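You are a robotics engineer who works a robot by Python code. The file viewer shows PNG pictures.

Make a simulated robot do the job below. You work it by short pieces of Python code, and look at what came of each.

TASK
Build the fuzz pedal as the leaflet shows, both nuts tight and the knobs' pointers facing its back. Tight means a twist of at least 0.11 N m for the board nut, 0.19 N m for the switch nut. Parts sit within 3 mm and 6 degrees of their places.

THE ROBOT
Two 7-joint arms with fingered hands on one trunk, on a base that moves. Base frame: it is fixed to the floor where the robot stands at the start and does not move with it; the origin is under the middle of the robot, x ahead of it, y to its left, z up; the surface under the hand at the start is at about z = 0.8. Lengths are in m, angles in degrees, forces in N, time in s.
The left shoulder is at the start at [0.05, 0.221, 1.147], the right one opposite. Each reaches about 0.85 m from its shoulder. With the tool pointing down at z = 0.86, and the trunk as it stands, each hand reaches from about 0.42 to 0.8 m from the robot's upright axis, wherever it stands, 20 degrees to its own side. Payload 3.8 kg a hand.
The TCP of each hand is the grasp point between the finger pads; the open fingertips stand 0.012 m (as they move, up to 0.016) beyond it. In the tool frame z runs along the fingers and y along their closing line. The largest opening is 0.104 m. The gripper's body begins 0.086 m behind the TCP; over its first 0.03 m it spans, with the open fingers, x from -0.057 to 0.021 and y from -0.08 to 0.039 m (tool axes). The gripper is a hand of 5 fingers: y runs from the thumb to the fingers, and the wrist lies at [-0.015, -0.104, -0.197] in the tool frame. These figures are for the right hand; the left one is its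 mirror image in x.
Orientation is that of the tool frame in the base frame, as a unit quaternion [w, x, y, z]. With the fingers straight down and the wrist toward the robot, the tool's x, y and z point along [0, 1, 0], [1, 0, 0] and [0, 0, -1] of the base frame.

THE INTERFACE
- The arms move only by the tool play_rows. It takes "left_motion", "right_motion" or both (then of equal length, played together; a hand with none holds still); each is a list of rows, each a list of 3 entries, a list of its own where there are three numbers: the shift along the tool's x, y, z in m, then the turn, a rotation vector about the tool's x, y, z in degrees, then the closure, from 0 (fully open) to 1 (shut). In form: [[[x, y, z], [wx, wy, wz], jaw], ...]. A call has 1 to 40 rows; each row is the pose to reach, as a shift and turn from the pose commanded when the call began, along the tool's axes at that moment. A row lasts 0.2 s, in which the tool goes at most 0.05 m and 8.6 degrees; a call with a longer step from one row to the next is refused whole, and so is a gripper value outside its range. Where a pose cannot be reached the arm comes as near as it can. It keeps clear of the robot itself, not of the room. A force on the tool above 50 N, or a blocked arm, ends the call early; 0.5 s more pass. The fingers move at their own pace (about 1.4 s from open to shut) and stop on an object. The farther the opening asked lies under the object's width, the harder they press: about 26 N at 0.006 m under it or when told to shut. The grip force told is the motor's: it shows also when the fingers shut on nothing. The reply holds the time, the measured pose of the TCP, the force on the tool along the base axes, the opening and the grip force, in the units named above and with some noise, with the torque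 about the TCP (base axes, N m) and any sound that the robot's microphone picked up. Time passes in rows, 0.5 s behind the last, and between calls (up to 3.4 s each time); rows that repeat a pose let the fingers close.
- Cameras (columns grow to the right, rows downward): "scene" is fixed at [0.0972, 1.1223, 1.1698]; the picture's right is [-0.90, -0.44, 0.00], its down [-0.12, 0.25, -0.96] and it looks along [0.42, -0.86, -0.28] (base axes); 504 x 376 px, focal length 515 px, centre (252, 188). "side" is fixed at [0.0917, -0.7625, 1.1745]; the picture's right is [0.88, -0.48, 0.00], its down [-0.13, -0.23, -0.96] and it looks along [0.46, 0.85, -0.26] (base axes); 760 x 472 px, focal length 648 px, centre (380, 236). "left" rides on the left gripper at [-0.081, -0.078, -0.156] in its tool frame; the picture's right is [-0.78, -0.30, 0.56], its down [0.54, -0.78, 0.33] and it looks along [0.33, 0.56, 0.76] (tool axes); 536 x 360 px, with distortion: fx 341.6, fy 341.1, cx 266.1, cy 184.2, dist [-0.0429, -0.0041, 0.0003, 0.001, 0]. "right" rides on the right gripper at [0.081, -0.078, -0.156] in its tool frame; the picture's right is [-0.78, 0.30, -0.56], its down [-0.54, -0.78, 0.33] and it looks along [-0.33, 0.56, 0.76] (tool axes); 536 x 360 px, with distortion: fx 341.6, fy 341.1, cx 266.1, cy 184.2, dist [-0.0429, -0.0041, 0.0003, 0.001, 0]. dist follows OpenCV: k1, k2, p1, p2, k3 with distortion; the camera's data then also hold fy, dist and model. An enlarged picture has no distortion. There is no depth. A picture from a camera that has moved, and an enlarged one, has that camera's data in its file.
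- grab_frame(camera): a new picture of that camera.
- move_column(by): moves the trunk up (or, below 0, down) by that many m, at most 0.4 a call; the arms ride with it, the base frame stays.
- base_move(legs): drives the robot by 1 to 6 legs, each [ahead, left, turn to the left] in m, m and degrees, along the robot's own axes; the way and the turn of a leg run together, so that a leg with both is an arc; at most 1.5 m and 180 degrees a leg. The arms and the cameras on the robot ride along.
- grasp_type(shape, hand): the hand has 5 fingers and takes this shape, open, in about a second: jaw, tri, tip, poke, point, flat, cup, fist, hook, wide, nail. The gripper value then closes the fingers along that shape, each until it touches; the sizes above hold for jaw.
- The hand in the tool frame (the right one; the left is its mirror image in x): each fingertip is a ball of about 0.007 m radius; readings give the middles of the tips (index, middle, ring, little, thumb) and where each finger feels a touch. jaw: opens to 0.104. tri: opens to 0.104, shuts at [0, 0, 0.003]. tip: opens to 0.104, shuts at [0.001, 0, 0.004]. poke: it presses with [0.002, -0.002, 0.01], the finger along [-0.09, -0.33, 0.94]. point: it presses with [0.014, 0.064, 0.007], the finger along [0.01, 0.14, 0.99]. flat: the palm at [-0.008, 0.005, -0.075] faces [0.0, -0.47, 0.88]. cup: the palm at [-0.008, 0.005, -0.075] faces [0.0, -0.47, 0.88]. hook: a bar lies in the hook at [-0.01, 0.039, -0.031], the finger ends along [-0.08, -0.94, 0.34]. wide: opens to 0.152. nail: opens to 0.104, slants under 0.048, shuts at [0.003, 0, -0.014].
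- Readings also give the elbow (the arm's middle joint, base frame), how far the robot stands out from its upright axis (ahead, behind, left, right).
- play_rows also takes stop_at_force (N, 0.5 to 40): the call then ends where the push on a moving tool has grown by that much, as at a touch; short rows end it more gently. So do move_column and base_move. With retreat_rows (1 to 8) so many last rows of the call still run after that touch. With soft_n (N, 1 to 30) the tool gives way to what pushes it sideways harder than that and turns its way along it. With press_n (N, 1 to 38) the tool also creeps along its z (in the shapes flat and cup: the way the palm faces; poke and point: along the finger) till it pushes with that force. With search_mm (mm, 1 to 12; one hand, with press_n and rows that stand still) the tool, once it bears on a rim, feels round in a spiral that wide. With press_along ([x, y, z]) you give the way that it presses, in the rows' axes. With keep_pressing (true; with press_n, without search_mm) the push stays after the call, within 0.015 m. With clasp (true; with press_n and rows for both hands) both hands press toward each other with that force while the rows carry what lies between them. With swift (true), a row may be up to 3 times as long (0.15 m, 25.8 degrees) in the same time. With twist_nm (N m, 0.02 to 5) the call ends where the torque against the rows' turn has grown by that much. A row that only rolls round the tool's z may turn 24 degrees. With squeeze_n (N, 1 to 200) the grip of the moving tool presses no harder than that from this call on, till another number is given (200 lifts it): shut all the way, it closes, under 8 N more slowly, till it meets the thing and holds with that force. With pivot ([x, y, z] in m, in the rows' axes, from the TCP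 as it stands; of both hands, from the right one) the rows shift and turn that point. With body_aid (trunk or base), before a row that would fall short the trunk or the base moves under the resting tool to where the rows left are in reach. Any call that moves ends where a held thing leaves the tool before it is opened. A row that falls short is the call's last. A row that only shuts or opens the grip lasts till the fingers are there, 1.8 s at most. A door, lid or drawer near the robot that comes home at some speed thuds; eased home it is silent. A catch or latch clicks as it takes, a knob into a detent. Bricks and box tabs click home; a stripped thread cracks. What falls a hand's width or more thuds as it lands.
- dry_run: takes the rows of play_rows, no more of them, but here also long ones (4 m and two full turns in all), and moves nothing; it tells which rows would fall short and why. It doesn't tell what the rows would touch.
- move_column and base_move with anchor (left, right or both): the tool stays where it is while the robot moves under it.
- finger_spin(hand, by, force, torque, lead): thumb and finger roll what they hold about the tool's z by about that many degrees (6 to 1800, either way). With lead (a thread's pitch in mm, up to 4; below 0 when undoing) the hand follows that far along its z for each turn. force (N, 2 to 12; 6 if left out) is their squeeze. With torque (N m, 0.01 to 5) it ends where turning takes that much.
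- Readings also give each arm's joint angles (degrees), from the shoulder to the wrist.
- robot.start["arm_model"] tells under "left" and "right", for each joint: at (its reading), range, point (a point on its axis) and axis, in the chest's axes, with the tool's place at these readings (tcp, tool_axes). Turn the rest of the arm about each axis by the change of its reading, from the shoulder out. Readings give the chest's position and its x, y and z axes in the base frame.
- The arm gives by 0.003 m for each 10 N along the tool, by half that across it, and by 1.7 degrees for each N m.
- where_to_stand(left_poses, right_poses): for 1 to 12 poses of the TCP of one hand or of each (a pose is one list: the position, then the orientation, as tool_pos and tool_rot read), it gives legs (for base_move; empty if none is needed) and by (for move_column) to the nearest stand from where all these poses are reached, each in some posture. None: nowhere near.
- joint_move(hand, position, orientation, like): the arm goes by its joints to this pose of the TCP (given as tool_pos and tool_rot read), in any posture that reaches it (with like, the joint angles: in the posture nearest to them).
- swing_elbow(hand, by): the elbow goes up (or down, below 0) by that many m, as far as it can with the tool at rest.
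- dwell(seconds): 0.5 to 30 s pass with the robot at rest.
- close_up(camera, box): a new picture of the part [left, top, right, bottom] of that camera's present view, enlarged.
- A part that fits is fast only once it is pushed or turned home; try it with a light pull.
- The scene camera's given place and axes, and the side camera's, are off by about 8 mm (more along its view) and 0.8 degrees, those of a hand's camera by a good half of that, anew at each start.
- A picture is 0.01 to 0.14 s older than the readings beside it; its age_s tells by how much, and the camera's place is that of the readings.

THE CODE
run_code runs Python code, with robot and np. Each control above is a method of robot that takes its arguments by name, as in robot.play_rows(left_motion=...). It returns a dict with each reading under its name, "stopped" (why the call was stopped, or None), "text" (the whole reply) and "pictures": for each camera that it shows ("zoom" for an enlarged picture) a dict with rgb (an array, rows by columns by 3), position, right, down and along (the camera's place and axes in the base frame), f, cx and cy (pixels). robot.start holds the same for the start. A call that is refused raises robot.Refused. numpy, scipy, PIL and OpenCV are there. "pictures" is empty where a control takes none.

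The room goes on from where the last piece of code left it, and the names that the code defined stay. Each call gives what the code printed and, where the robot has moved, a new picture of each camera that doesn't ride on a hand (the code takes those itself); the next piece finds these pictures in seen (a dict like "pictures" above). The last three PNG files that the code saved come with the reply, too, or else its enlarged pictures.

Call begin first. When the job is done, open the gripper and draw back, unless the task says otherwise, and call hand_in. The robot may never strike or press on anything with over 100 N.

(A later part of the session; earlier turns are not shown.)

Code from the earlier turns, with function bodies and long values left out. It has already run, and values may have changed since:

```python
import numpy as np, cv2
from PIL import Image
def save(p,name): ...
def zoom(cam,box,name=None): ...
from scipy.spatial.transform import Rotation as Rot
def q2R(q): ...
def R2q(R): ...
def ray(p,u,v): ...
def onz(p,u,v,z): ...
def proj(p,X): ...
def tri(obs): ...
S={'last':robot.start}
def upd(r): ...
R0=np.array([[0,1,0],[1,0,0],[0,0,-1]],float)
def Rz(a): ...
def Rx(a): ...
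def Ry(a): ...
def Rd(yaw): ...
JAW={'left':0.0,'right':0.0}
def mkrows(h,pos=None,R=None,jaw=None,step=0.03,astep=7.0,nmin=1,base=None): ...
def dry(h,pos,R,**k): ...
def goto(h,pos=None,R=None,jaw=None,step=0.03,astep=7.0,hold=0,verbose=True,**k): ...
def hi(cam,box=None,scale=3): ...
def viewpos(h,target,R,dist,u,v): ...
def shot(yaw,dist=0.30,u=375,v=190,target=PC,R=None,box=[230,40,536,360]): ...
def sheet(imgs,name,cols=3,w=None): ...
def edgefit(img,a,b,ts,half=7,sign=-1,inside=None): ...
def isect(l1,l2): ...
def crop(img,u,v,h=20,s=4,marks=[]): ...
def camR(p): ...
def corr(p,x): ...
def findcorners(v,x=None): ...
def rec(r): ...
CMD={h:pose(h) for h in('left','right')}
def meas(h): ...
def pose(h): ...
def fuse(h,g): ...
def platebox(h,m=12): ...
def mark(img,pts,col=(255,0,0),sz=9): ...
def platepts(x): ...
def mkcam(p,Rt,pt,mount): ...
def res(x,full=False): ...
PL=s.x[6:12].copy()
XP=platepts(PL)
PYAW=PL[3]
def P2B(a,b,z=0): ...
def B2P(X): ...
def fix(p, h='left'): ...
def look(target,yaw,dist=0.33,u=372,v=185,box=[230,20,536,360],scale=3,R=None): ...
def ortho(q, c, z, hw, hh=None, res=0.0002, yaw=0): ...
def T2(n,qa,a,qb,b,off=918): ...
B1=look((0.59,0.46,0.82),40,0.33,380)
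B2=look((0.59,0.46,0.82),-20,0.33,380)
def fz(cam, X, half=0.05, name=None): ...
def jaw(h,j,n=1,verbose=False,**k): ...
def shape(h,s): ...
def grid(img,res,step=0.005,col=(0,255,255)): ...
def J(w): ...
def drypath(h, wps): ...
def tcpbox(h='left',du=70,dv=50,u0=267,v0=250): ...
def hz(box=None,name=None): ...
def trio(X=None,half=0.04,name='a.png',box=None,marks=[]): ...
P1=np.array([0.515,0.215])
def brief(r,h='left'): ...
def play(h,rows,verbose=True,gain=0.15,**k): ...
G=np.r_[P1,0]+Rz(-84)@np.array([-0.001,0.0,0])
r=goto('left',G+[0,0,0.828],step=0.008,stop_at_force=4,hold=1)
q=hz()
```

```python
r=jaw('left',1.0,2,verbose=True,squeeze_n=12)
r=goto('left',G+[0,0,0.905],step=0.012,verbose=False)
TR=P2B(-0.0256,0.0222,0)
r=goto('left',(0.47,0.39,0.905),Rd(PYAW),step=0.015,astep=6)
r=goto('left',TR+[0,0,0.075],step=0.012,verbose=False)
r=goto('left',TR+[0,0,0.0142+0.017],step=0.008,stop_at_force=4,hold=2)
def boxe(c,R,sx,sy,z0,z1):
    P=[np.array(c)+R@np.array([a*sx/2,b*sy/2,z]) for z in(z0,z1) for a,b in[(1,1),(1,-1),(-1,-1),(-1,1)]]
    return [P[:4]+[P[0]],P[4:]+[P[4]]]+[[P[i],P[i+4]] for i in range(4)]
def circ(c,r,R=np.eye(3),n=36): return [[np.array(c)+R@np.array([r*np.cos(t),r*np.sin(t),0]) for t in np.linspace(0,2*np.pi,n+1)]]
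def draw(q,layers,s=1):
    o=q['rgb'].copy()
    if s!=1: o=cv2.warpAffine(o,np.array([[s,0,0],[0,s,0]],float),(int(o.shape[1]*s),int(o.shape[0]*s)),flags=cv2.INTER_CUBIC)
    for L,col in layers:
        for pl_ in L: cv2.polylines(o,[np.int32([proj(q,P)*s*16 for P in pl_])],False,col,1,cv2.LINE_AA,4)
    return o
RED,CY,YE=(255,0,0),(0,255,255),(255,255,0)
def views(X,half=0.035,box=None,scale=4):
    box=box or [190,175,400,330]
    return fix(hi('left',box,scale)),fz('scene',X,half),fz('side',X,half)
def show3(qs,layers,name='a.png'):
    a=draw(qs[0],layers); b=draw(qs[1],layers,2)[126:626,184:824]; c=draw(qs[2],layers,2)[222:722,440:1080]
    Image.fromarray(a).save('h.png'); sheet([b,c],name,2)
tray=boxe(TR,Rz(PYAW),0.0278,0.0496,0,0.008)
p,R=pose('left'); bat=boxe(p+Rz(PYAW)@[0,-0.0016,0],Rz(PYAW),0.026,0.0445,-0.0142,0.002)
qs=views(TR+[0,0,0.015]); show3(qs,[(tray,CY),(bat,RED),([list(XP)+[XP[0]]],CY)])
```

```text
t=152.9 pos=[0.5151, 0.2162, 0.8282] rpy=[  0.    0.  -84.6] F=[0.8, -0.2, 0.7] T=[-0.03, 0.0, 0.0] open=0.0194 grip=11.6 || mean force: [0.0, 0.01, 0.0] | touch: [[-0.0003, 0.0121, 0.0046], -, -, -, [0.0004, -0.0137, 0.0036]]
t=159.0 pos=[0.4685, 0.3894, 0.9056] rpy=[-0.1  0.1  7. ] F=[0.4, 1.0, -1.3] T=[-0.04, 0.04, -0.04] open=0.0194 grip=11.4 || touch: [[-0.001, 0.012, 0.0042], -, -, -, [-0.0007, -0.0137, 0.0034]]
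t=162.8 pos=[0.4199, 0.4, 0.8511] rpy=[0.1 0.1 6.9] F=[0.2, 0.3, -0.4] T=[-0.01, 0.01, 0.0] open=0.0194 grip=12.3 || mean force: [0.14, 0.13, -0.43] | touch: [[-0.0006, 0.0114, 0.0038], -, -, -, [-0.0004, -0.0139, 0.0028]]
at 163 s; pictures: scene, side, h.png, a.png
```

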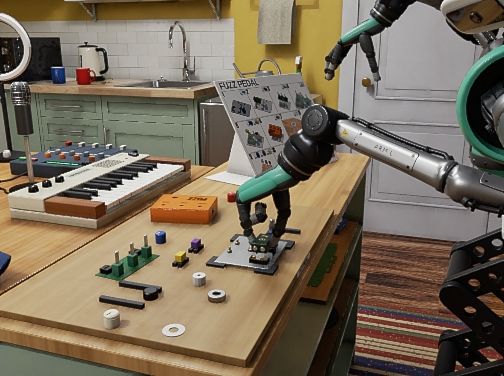

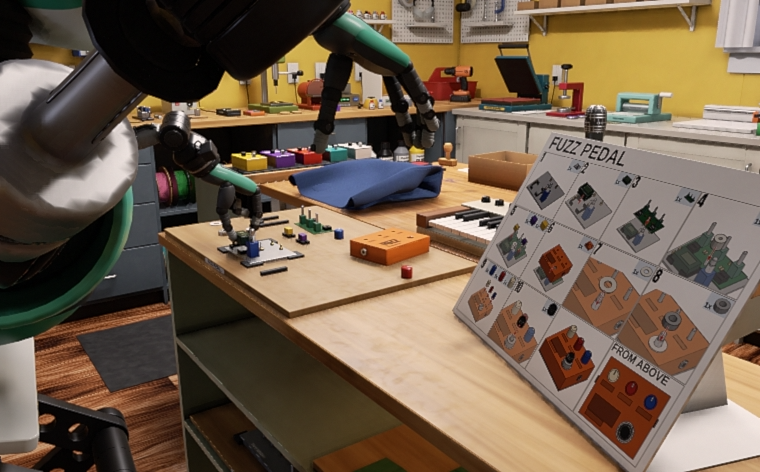

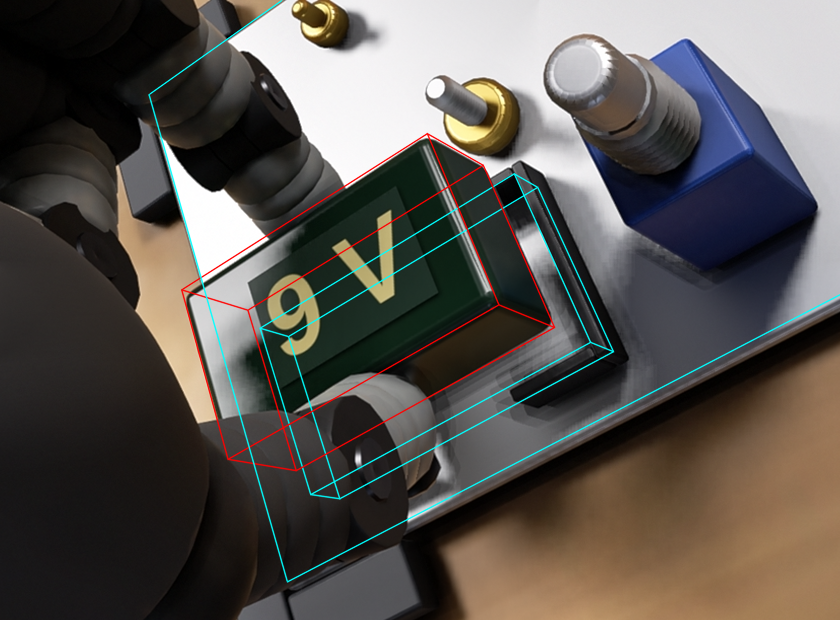

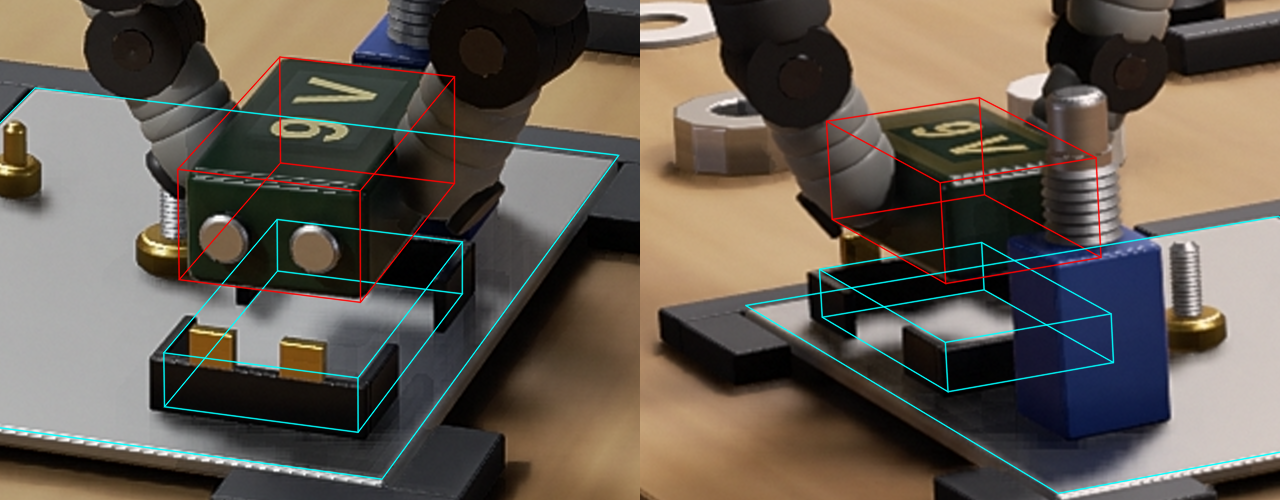

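```python
def nudge(a=0,b=0,z=0,yaw=0,h='left',**k):
    p,R=pose(h); k.setdefault('step',0.002); return goto(h,p+Rz(PYAW)@np.array([a,b,z]),Rz(yaw)@R,gain=0,**k)
r=nudge(0.0003,0.0006,0,hold=1,verbose=False)
r=nudge(z=-0.019,step=0.001,stop_at_force=3)
print(B2P(pose('left')[0]))
p,R=pose('left'); bat=boxe(p+Rz(PYAW)@[0,-0.0016,0],Rz(PYAW),0.026,0.0445,-0.0142,0.002)
a,b,c=trio(TR+[0,0,0.01])
```

```text
t=166.4 pos=[0.4199, 0.4008, 0.8416] rpy=[0.  0.2 6.9] F=[0.2, -0.4, 1.6] T=[0.05, 0.01, 0.02] open=0.0199 grip=11.9 || touch: [[-0.001, 0.0127, 0.0039], -, -, -, [-0.0015, -0.0144, 0.0023]] | stopped in row 13 (left hand): FORCE
[-0.0253  0.0227  0.0227]
at 166 s; pictures: scene, side, a.png
```

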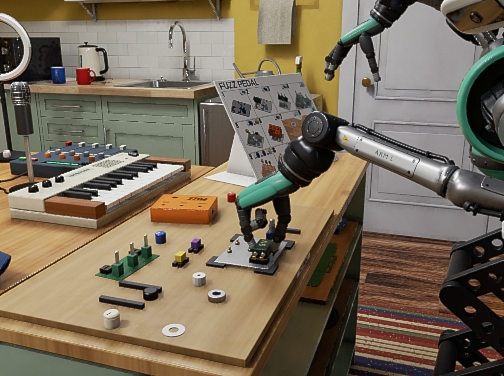

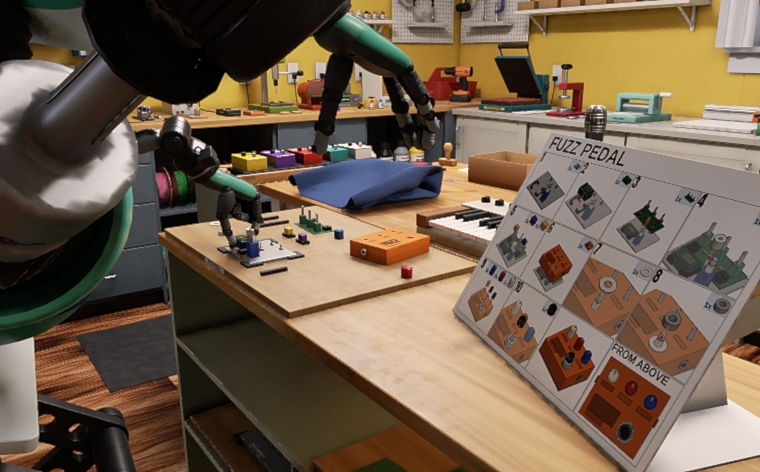

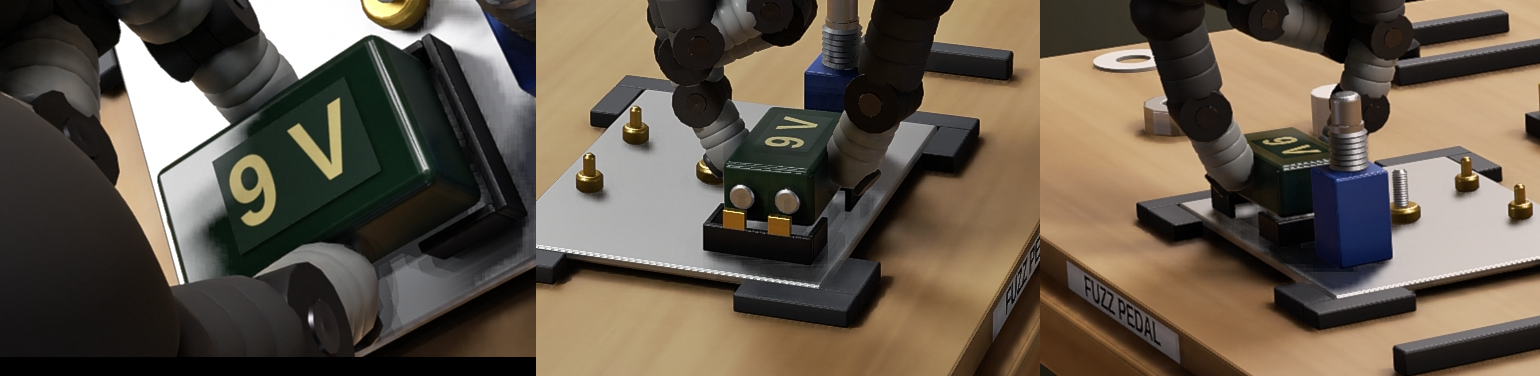

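```python
r=upd(robot.dwell(seconds=2)); print(brief(r))
qs=views(TR+[0,0,0.012],scale=5,box=[205,195,370,315]); show3(qs,[])
```

```text
t=168.4 pos=[0.42, 0.4007, 0.8416] rpy=[0.  0.2 7. ] F=[0.6, 0.1, 1.0] T=[-0.03, 0.04, 0.04] open=0.0199 grip=12.2 || mean force: [-0.32, -0.05, 1.06] | touch: [[-0.0008, 0.0118, 0.0037], -, -, -, [-0.0006, -0.0141, 0.0033]]
at 168 s; pictures: scene, side, h.png, a.png
```

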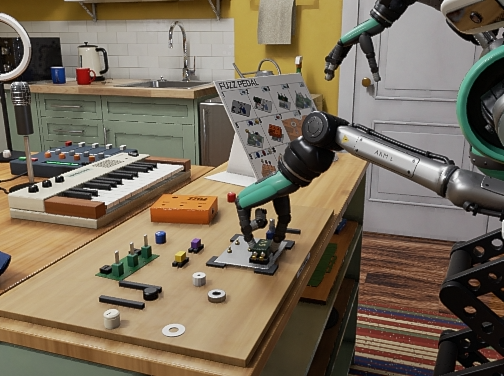

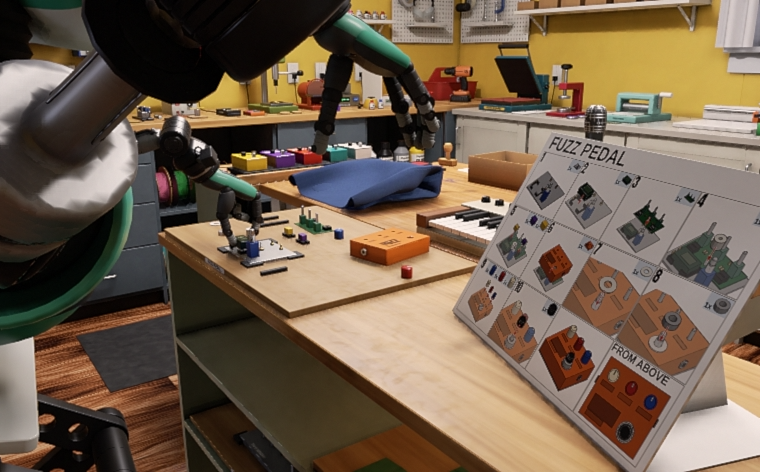

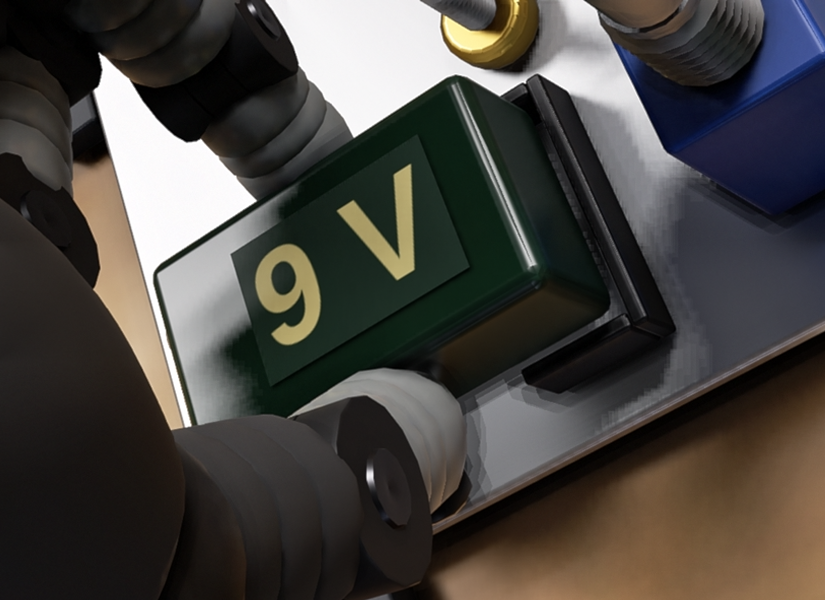

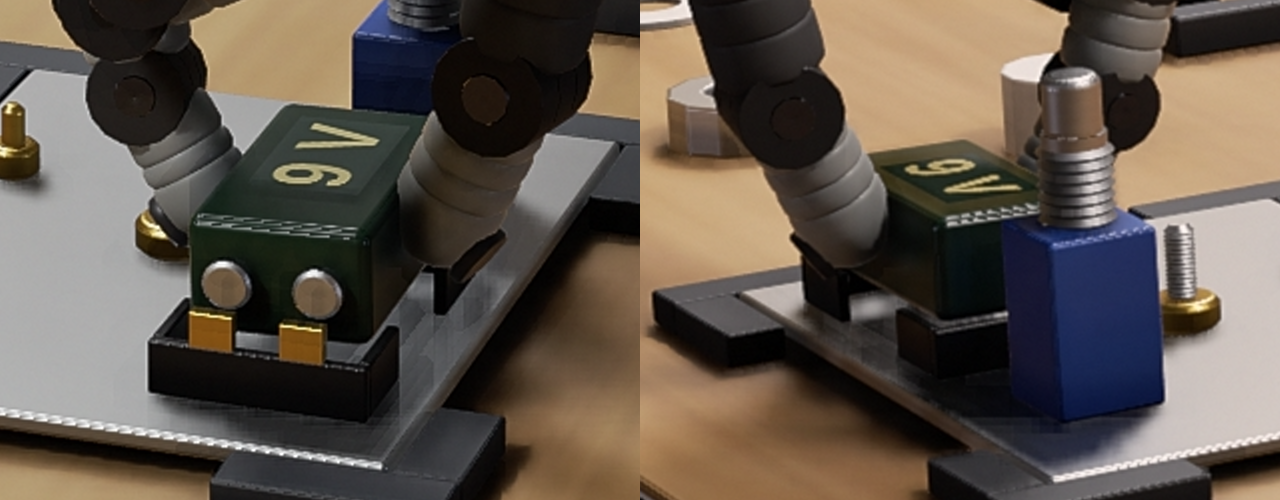

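```python
def ft(n=16,h='left'):
    F=[];T=[]
    for i in range(n):
        r=upd(robot.dwell(seconds=0.5)); F.append(r[h+'_mean force']); T.append(r[h+'_ft_torque'])
    F=Rz(PYAW).T@np.mean(F,0); T=Rz(PYAW).T@np.mean(T,0); print('F(a,b,z)',np.round(F,2),'T(a,b,z)',np.round(T,3)); return F,T
r=nudge(z=-0.0007,hold=2); f1=ft(20)
r=nudge(z=0.003,hold=2); f0=ft(20)
dF=f1[0]-f0[0]; dT=f1[1]-f0[1]; print('contact at a,b',-dT[1]/dF[2],dT[0]/dF[2])
```

```text
t=169.0 pos=[0.4202, 0.4005, 0.8413] rpy=[0.  0.2 7. ] F=[-0.1, -0.6, 3.0] T=[-0.01, 0.08, 0.04] open=0.0202 grip=11.8 || mean force: [-0.64, 0.62, 2.95] | touch: [[-0.0015, 0.0121, 0.0043], -, -, -, [-0.0005, -0.0144, 0.0023]]
F(a,b,z) [-0.45  0.09  2.76] T(a,b,z) [-0.011  0.055  0.004]
t=180.3 pos=[0.4194, 0.4018, 0.843] rpy=[0.1 0.1 6.9] F=[0.3, 0.4, -1.0] T=[-0.03, 0.05, -0.02] open=0.0199 grip=11.5 || mean force: [0.11, -0.14, -0.49] | touch: [[-0.0008, 0.0119, 0.0037], -, -, -, [-0.001, -0.0145, 0.0029]]
F(a,b,z) [-0.02  0.02 -0.48] T(a,b,z) [0.002 0.001 0.003]
contact at a,b -0.016468297996252355 -0.003946057038086771
at 191 s; pictures: scene, side
```

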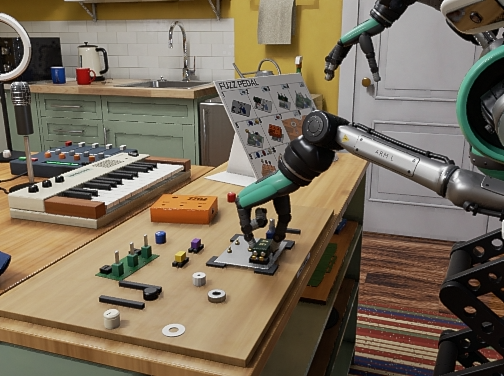

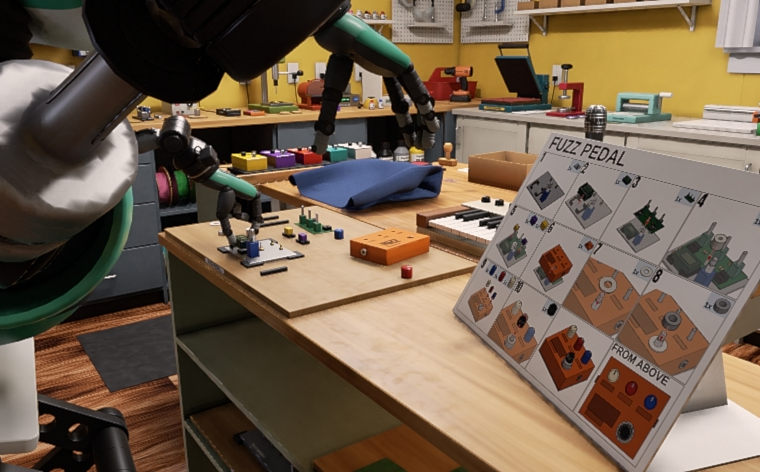

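```python
r=nudge(0.0011,-0.0003,0,hold=1,verbose=False)
r=nudge(z=-0.013,step=0.001,stop_at_force=3)
print(B2P(pose('left')[0]))
a,b,c=trio(TR+[0,0,0.01])
```

```text
t=192.7 pos=[0.4205, 0.4014, 0.8397] rpy=[-0.1  0.1  6.9] F=[0.2, 0.1, 1.9] T=[0.01, -0.05, 0.01] open=0.02 grip=11.8 || touch: [[-0.0005, 0.0116, 0.0038], -, -, -, [-0.0013, -0.0145, 0.0031]] | stopped in row 6 (left hand): FORCE
[-0.0242  0.0224  0.0208]
at 193 s; pictures: scene, side, a.png
```

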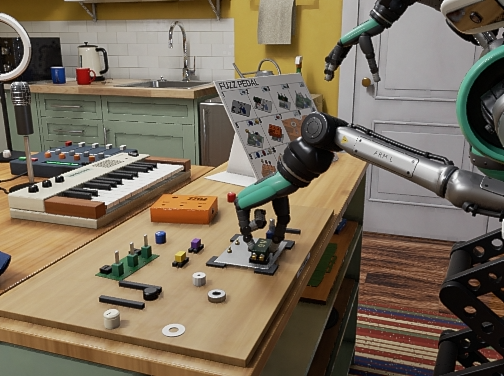

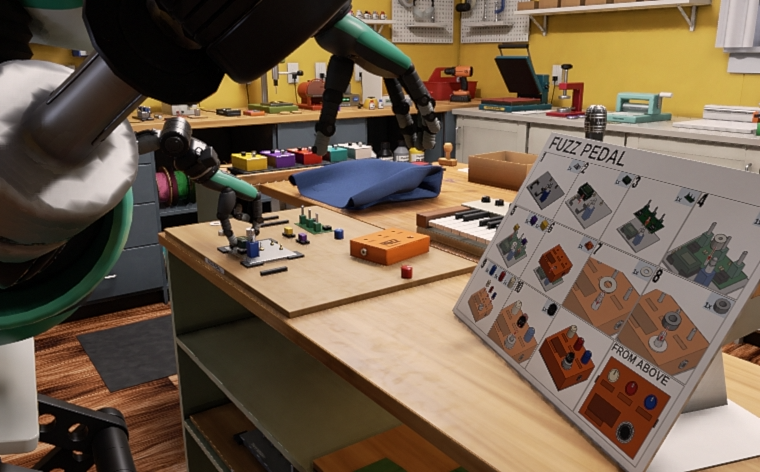

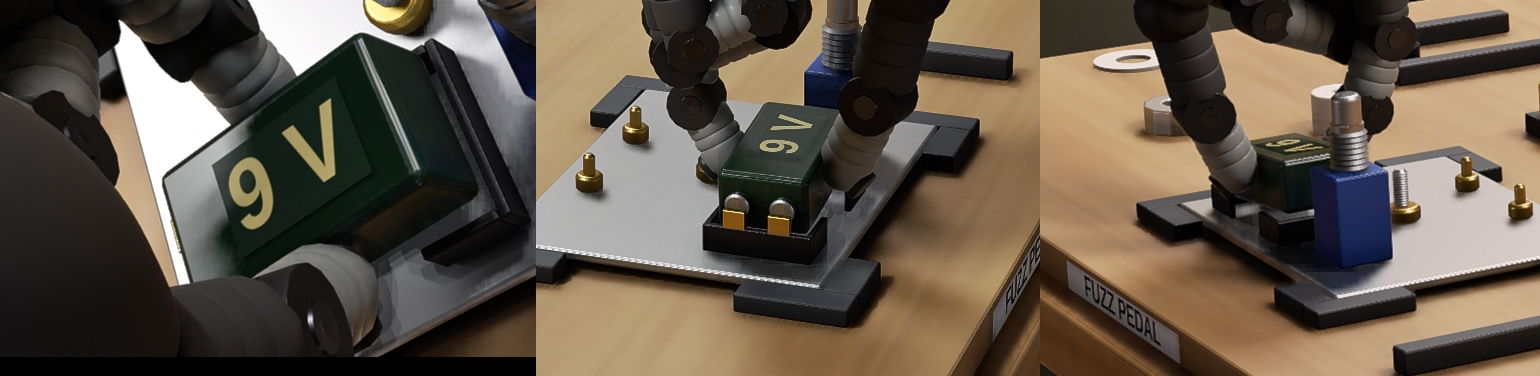

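```python
def contact(f1,f0=(np.array([0,0,0.]),np.zeros(3)),dz=-0.014):
    F=f1[0]-f0[0]; T=f1[1]-f0[1]
    a=(dz*F[0]-T[1])/F[2]; b=(T[0]+dz*F[1])/F[2]; print('contact a,b (mm)',round(a*1000,1),round(b*1000,1))
f1=ft(20); contact(f1,f0)
q=fix(hi('left',[205,195,370,315],5))
p=pose('left')[0]
sheet([grid(ortho(q,TR,p[2]+0.002,0.035,0.022,0.000125,PYAW),0.000125),grid(ortho(q,TR,PL[2]+0.008,0.035,0.022,0.000125,PYAW),0.000125)],'b.png',2)
b=fz('scene',TR+[0,0,0.012],0.03); c=fz('side',TR+[0,0,0.012],0.03); sheet([draw(b,[],2)[126:626,184:824],draw(c,[],2)[222:722,440:1080]],'a.png',2)
```

```text
F(a,b,z) [0.1  0.13 0.3 ] T(a,b,z) [-0.009 -0.007  0.003]
contact a,b (mm) 8.4 -16.9
at 203 s; pictures: scene, side, b.png, a.png
```

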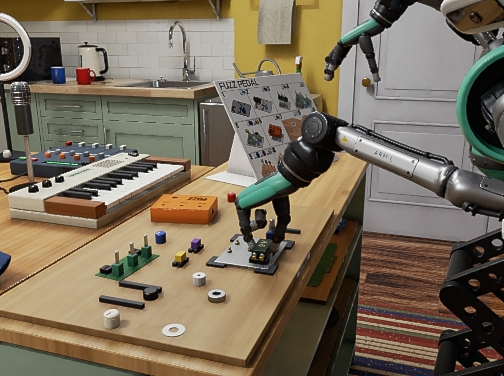

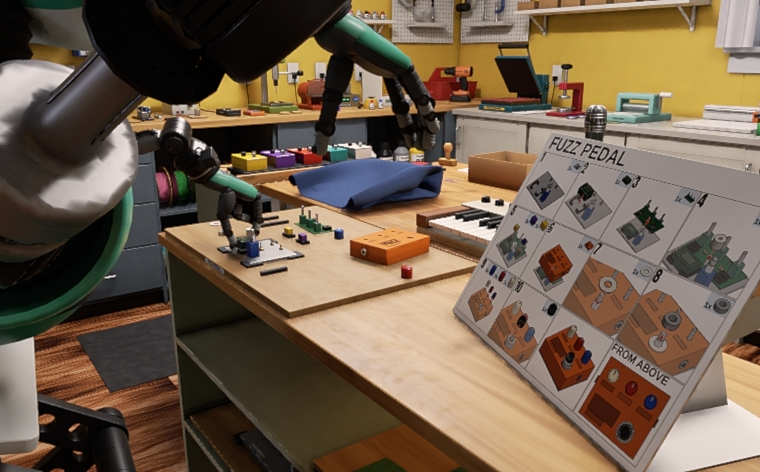

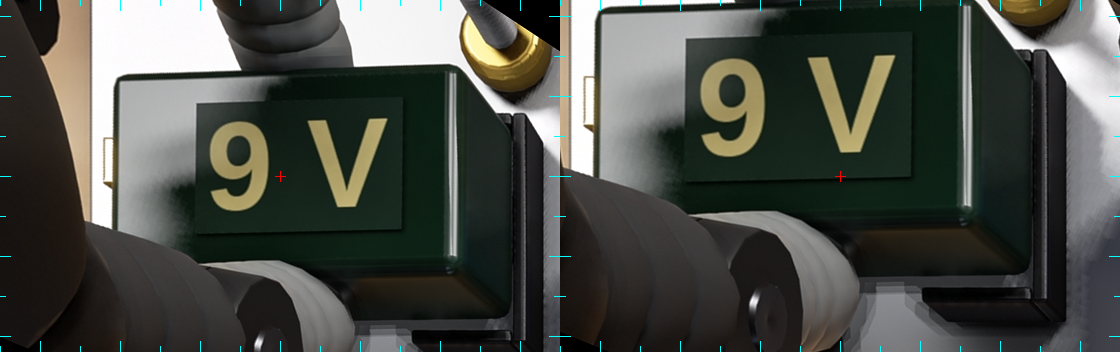

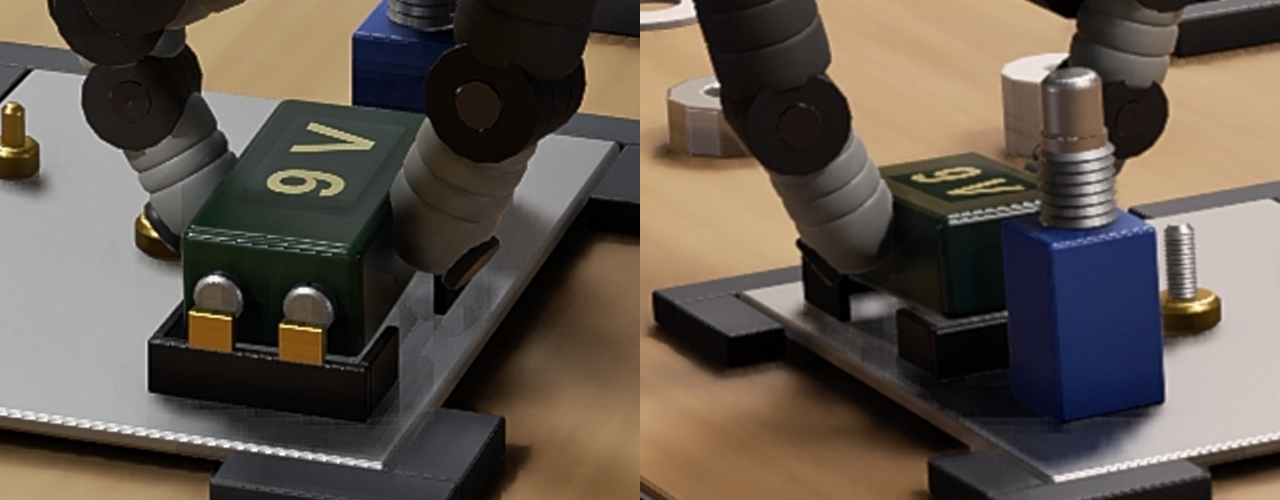

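```python
r=nudge(-0.0005,0.0007,0.0007,yaw=-0.7,hold=2)
r=nudge(z=-0.010,step=0.001,stop_at_force=3)
print(B2P(pose('left')[0]))
a,b,c=trio(TR+[0,0,0.01])
```

```text
t=203.6 pos=[0.4204, 0.4008, 0.8401] rpy=[-0.  -0.2  6.3] F=[0.1, 0.1, -1.0] T=[0.01, 0.01, 0.02] open=0.0199 grip=12.0 || mean force: [0.08, -0.21, -0.58] | touch: [[-0.0013, 0.0127, 0.0038], -, -, -, [-0.0015, -0.0136, 0.0031]]
t=206.2 pos=[0.421, 0.4026, 0.8342] rpy=[-0.  -0.2  6.2] F=[0.4, -1.9, 0.2] T=[0.01, -0.06, -0.01] open=0.0203 grip=11.4 || touch: [[-0.0013, 0.0119, 0.0037], -, -, -, [-0.0015, -0.014, 0.0032]] | stopped in row 10 (left hand): FORCE
[-0.0247  0.0231  0.0153]
at 206 s; pictures: scene, side, a.png
```

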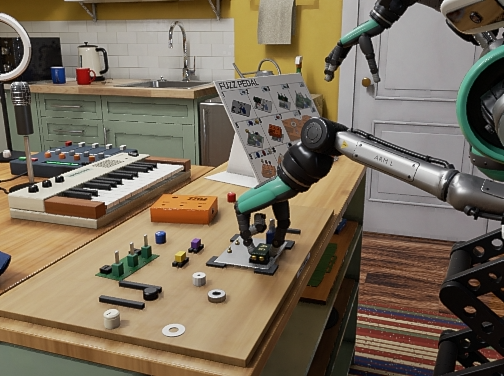

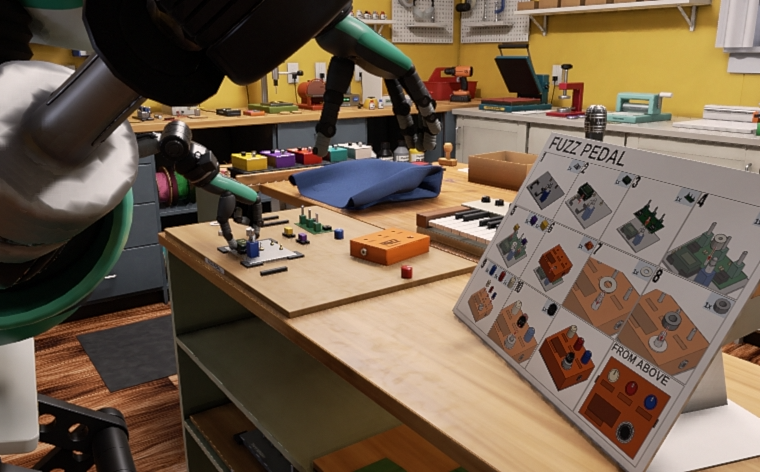

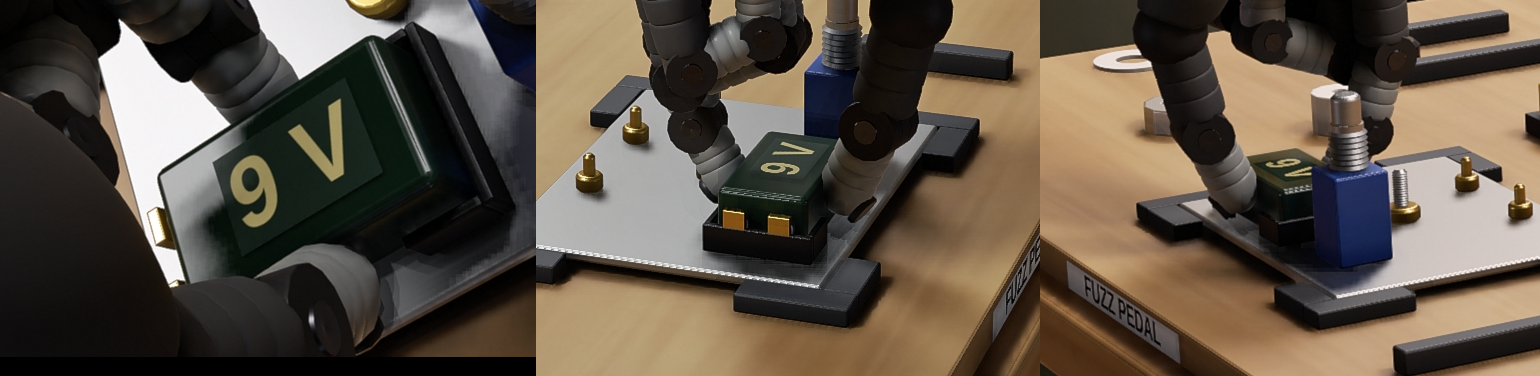

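```python
def press(n,rows=6,h='left',**k): return play(h,[[[0,0,0],[0,0,0],JAW[h]]]*rows,press_n=n,**k)
r=nudge(0,-0.0003,0,hold=2)
r=press(8,8); print(B2P(pose('left')[0]))
r=nudge(z=0.004,step=0.0005,stop_at_force=10.5,hold=2); print(B2P(pose('left')[0]))
a,b,c=trio(TR+[0,0,0.01])
```

```text
t=207.1 pos=[0.4207, 0.4022, 0.8342] rpy=[-0.  -0.2  6.3] F=[-0.4, 1.0, 1.4] T=[0.01, -0.02, -0.02] open=0.0203 grip=11.8 || mean force: [0.14, -0.28, 0.66] | touch: [[-0.0015, 0.0116, 0.0039], -, -, -, [-0.0015, -0.0144, 0.0036]]
t=208.9 pos=[0.4212, 0.4015, 0.8339] rpy=[ 0.2 -0.2  6.3] F=[-2.1, 1.5, 7.7] T=[0.03, 0.03, 0.0] open=0.0205 grip=12.0 || mean force: [-1.19, 0.82, 6.48] | touch: [[-0.0008, 0.0103, 0.0038], -, -, -, [-0.0012, -0.015, 0.0032]]
[-0.0244  0.0227  0.015 ]
t=211.3 pos=[0.421, 0.4016, 0.8336] rpy=[0.1 0.1 6.3] F=[-0.2, 0.7, -0.5] T=[-0.01, -0.01, 0.04] open=0.0205 grip=11.5 || mean force: [-0.03, 0.45, 0.65] | touch: [[-0.0015, 0.0115, 0.0036], -, -, -, [-0.001, -0.0141, 0.0027]]
[-0.0244  0.0227  0.019 ]
at 211 s; pictures: scene, side, a.png
```

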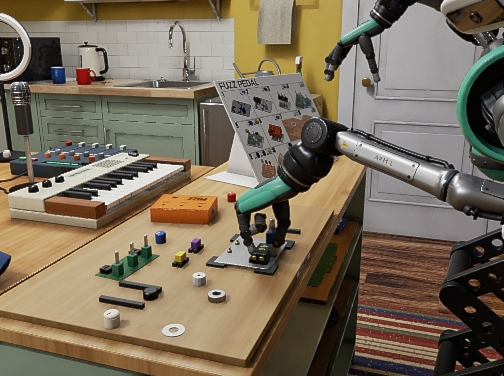

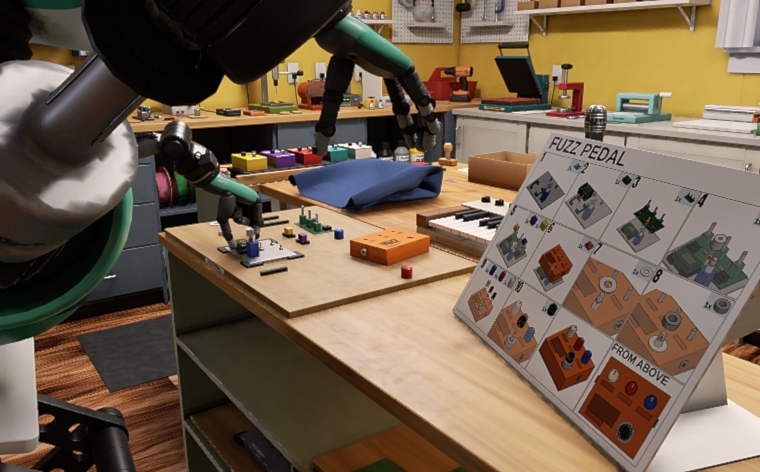

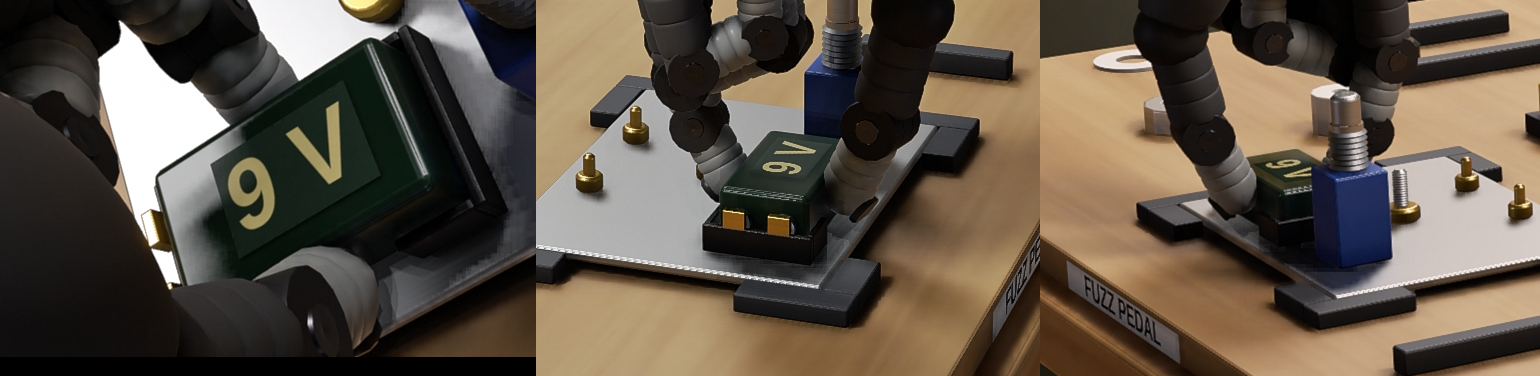

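```python
def resync_z(h='left'):
    p,R=CMD[h]; pm=meas(h)[0]; F=S['last'].get(h+'_mean force',S['last'][h+'_ft_force']); CMD[h]=(np.array([p[0],p[1],pm[2]-0.0004*max(F[2],0)]),R)
resync_z()
i0=fz('scene',TR+[0,0,0.012],0.03)
r=nudge(z=0.002,step=0.0005,hold=4); print(B2P(pose('left')[0]))
i1=fz('scene',TR+[0,0,0.012],0.03)
sheet([i0['rgb'],i1['rgb'],np.clip(cv2.absdiff(i0['rgb'],i1['rgb']).astype(int)*3,0,255).astype(np.uint8)],'a.png',3)
```

```text
t=213.2 pos=[0.4206, 0.4015, 0.8353] rpy=[0.1 0.1 6.3] F=[0.1, 0.8, -1.4] T=[0.0, -0.02, -0.02] open=0.0199 grip=12.0 || mean force: [-0.23, -0.17, -0.35] | touch: [[0.0, 0.0119, 0.0039], -, -, -, [0.0002, -0.0136, 0.0034]]
[-0.0244  0.0227  0.0164]
at 213 s; pictures: scene, side, a.png
```

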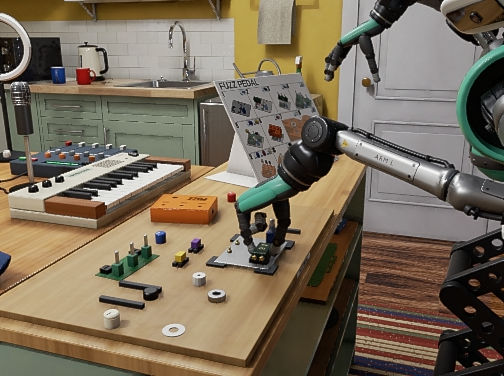

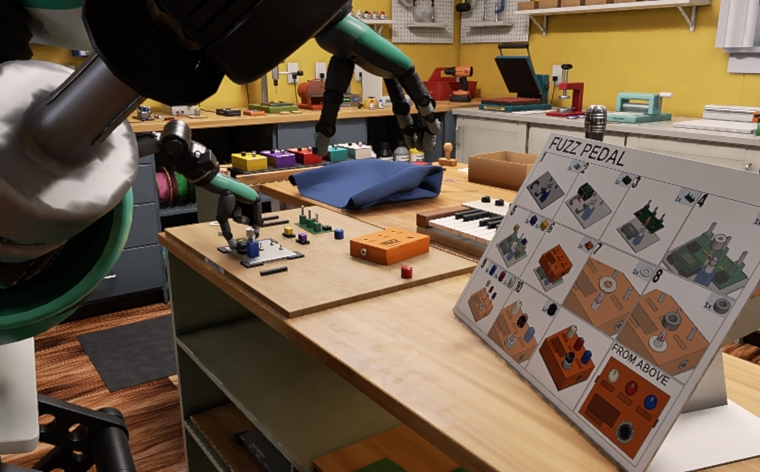

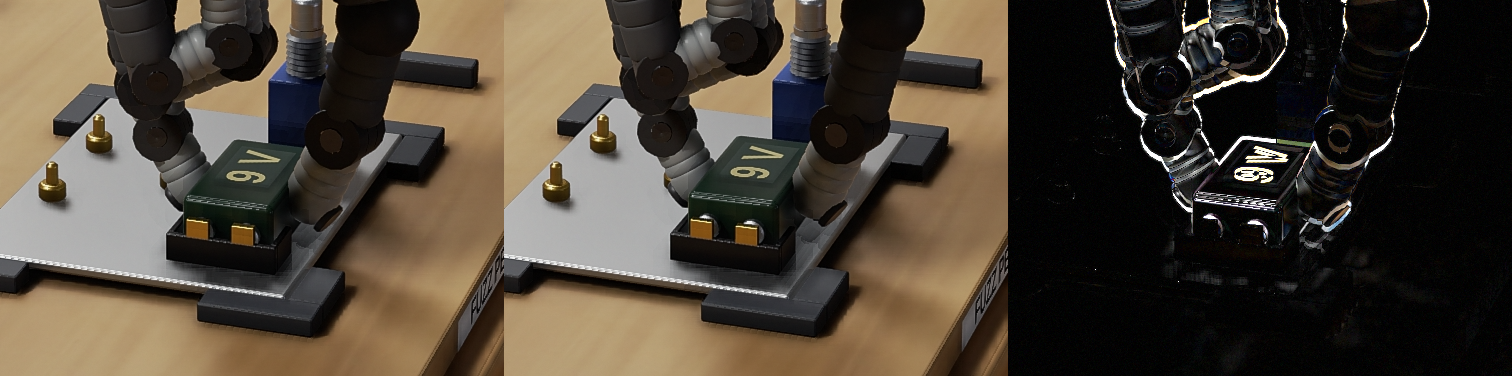

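```python
r=nudge(z=-0.005,step=0.001,stop_at_force=2.5)
r=jaw('left',J(0.036),2,verbose=True)
r=nudge(z=0.06,step=0.01,verbose=False)
E1=look(P2B(0,0,0),PYAW,0.31,372,185,box=[250,80,520,320])
bat=boxe(TR+Rz(PYAW)@[0,-0.0016,0],Rz(PYAW),0.026,0.0445,0,0.016)
qs=(E1,fz('scene',TR+[0,0,0.012],0.03),fz('side',TR+[0,0,0.012],0.03)); show3(qs,[(bat,RED)])
```

```text
t=214.8 pos=[0.4204, 0.4009, 0.8341] rpy=[0.1 0.1 6.3] F=[0.3, -0.2, 0.6] T=[0.04, -0.03, 0.0] open=0.0199 grip=12.3 || touch: [[0.0002, 0.0122, 0.0043], -, -, -, [0.0008, -0.014, 0.0034]] | stopped in row 5 (left hand): FORCE
t=216.4 pos=[0.4207, 0.4011, 0.8337] rpy=[0.1 0.1 6.3] F=[0.5, -0.4, 0.7] T=[-0.02, 0.04, -0.01] open=0.0358 grip=0.1 || mean force: [-0.21, -0.25, 0.39]
t=219.3 pos=[0.3821, 0.4284, 0.9375] rpy=[ 0.1 -0.2  6.8] F=[0.2, -0.6 [0.0148, 0.4905, 0.9627] None
at 219 s; pictures: scene, side, h.png, a.png
```

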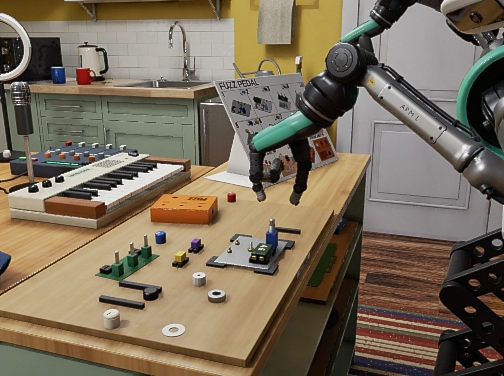

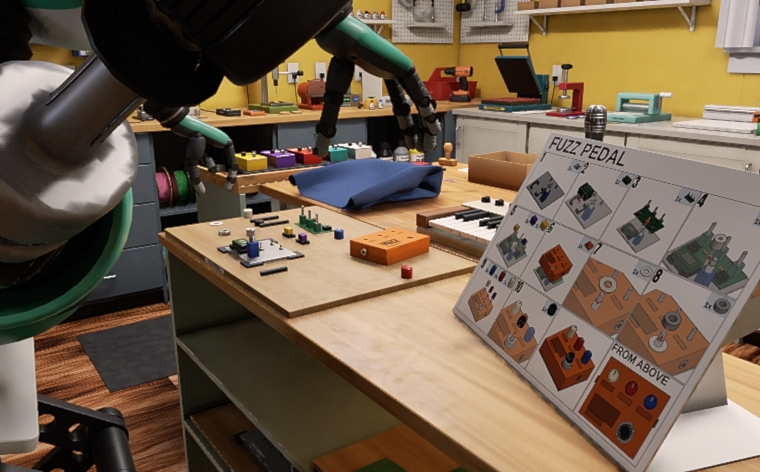

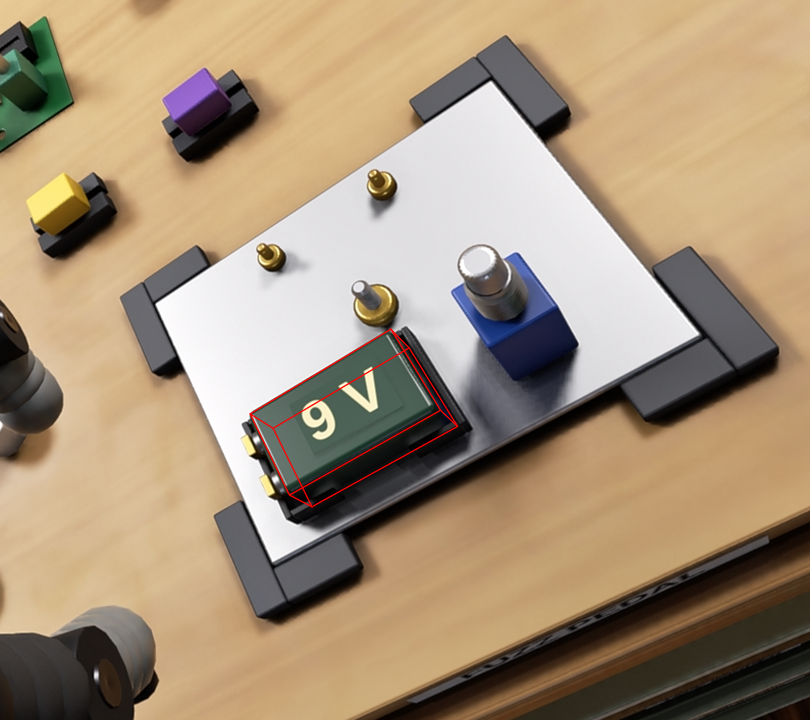

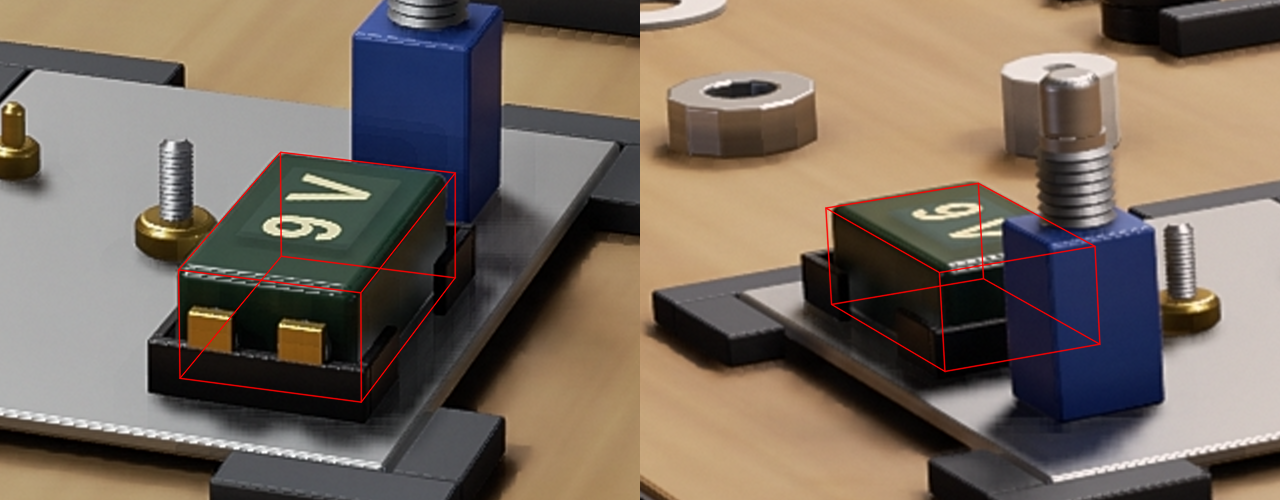

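```python
r=goto('left',TR+[0,0,0.07],Rd(PYAW),jaw=J(0.002),hold=3,verbose=False)
r=goto('left',TR+[0,0,0.033],step=0.008,verbose=False)
r=nudge(z=-0.010,step=0.001,stop_at_force=3); print(B2P(pose('left')[0]))
i0=fz('scene',TR+[0,0,0.012],0.03)
r=press(18,12); print(B2P(pose('left')[0]))
i1=fz('scene',TR+[0,0,0.012],0.03)
r=nudge(z=0.05,step=0.008); fuse('left',1)
sheet([i0['rgb'],i1['rgb'],np.clip(cv2.absdiff(i0['rgb'],i1['rgb']).astype(int)*3,0,255).astype(np.uint8)],'a.png',3)
```

```text
t=224.5 pos=[0.4207, 0.401, 0.8477] rpy=[0.  0.3 7. ] F=[-0.6, 0.8, 1.3] T=[0.0, -0.04, 0.03] open=0.0004 grip=11.5 || stopped in row 7 (left hand): FORCE
[-0.0256  0.0221  0.0288]
t=228.0 pos=[0.419, 0.4008, 0.8466] rpy=[0.  0.  6.9] F=[-1.9, -0.3, 17.1] T=[-0.03, 0.22, -0.02] open=0.0004 grip=11.6 || mean force: [-1.91, 0.06, 16.14] | touch: [-, -, -, -, [-0.0007, -0.0102, 0.0108]]
[-0.0258  0.0221  0.0277]
t=230.8 pos=[0.4212, 0.4004, 0.8872] rpy=[-0.2  0.2  6.8] F=[-0.2, 0.6, -0.6] T=[-0.02, 0.0, -0.04] open=0.0004 grip=12.4
at 231 s; pictures: scene, side, a.png
```

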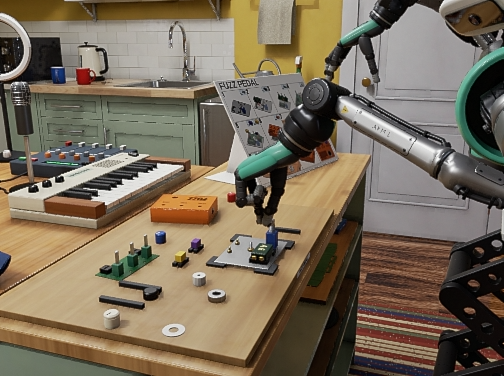

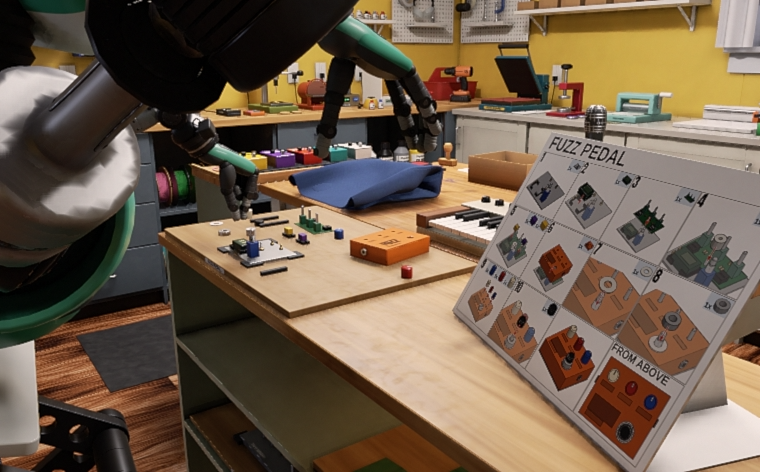

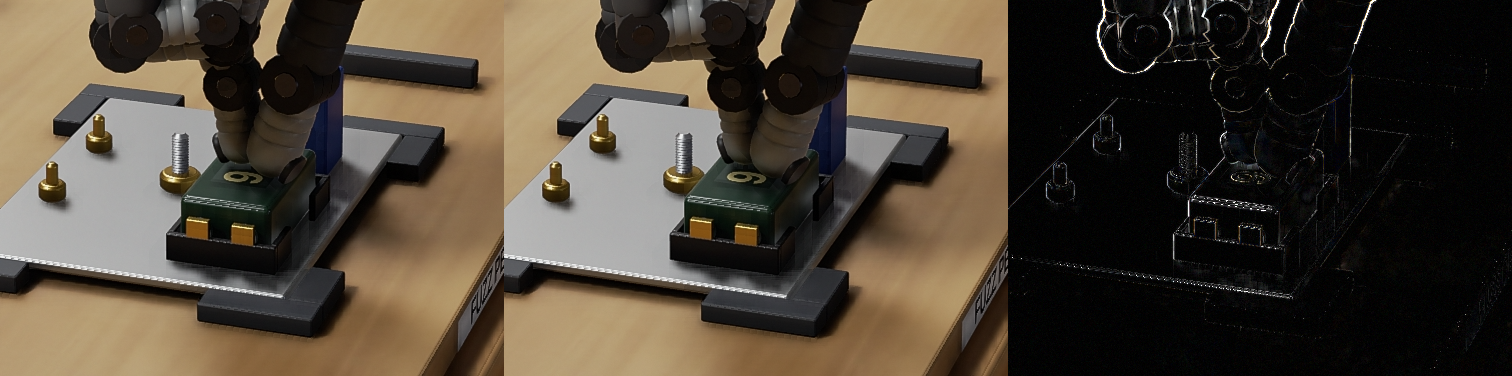

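```python
r=goto('left',(0.47,0.44,0.93),Rd(30),jaw=J(0.05),verbose=False)
PB=np.array([0.6115,0.5104,0.8155])
F1=look(PB,91,0.29,380,190,box=[270,60,520,330],scale=4)
ims=[grid(ortho(q,PB,0.8156,0.062,0.032,0.000125,1.2),0.000125) for q in(F1,B1,B2)]
sheet(ims,'a.png',1)
```

```text
t=237.6 pos=[0.5523, 0.4652, 0.922] rpy=[-0.3 -0.1 90.6] F=[0.1, 0.2,  [0.24, 0.4508, 1.1534] None
at 238 s; pictures: scene, side, a.png
```

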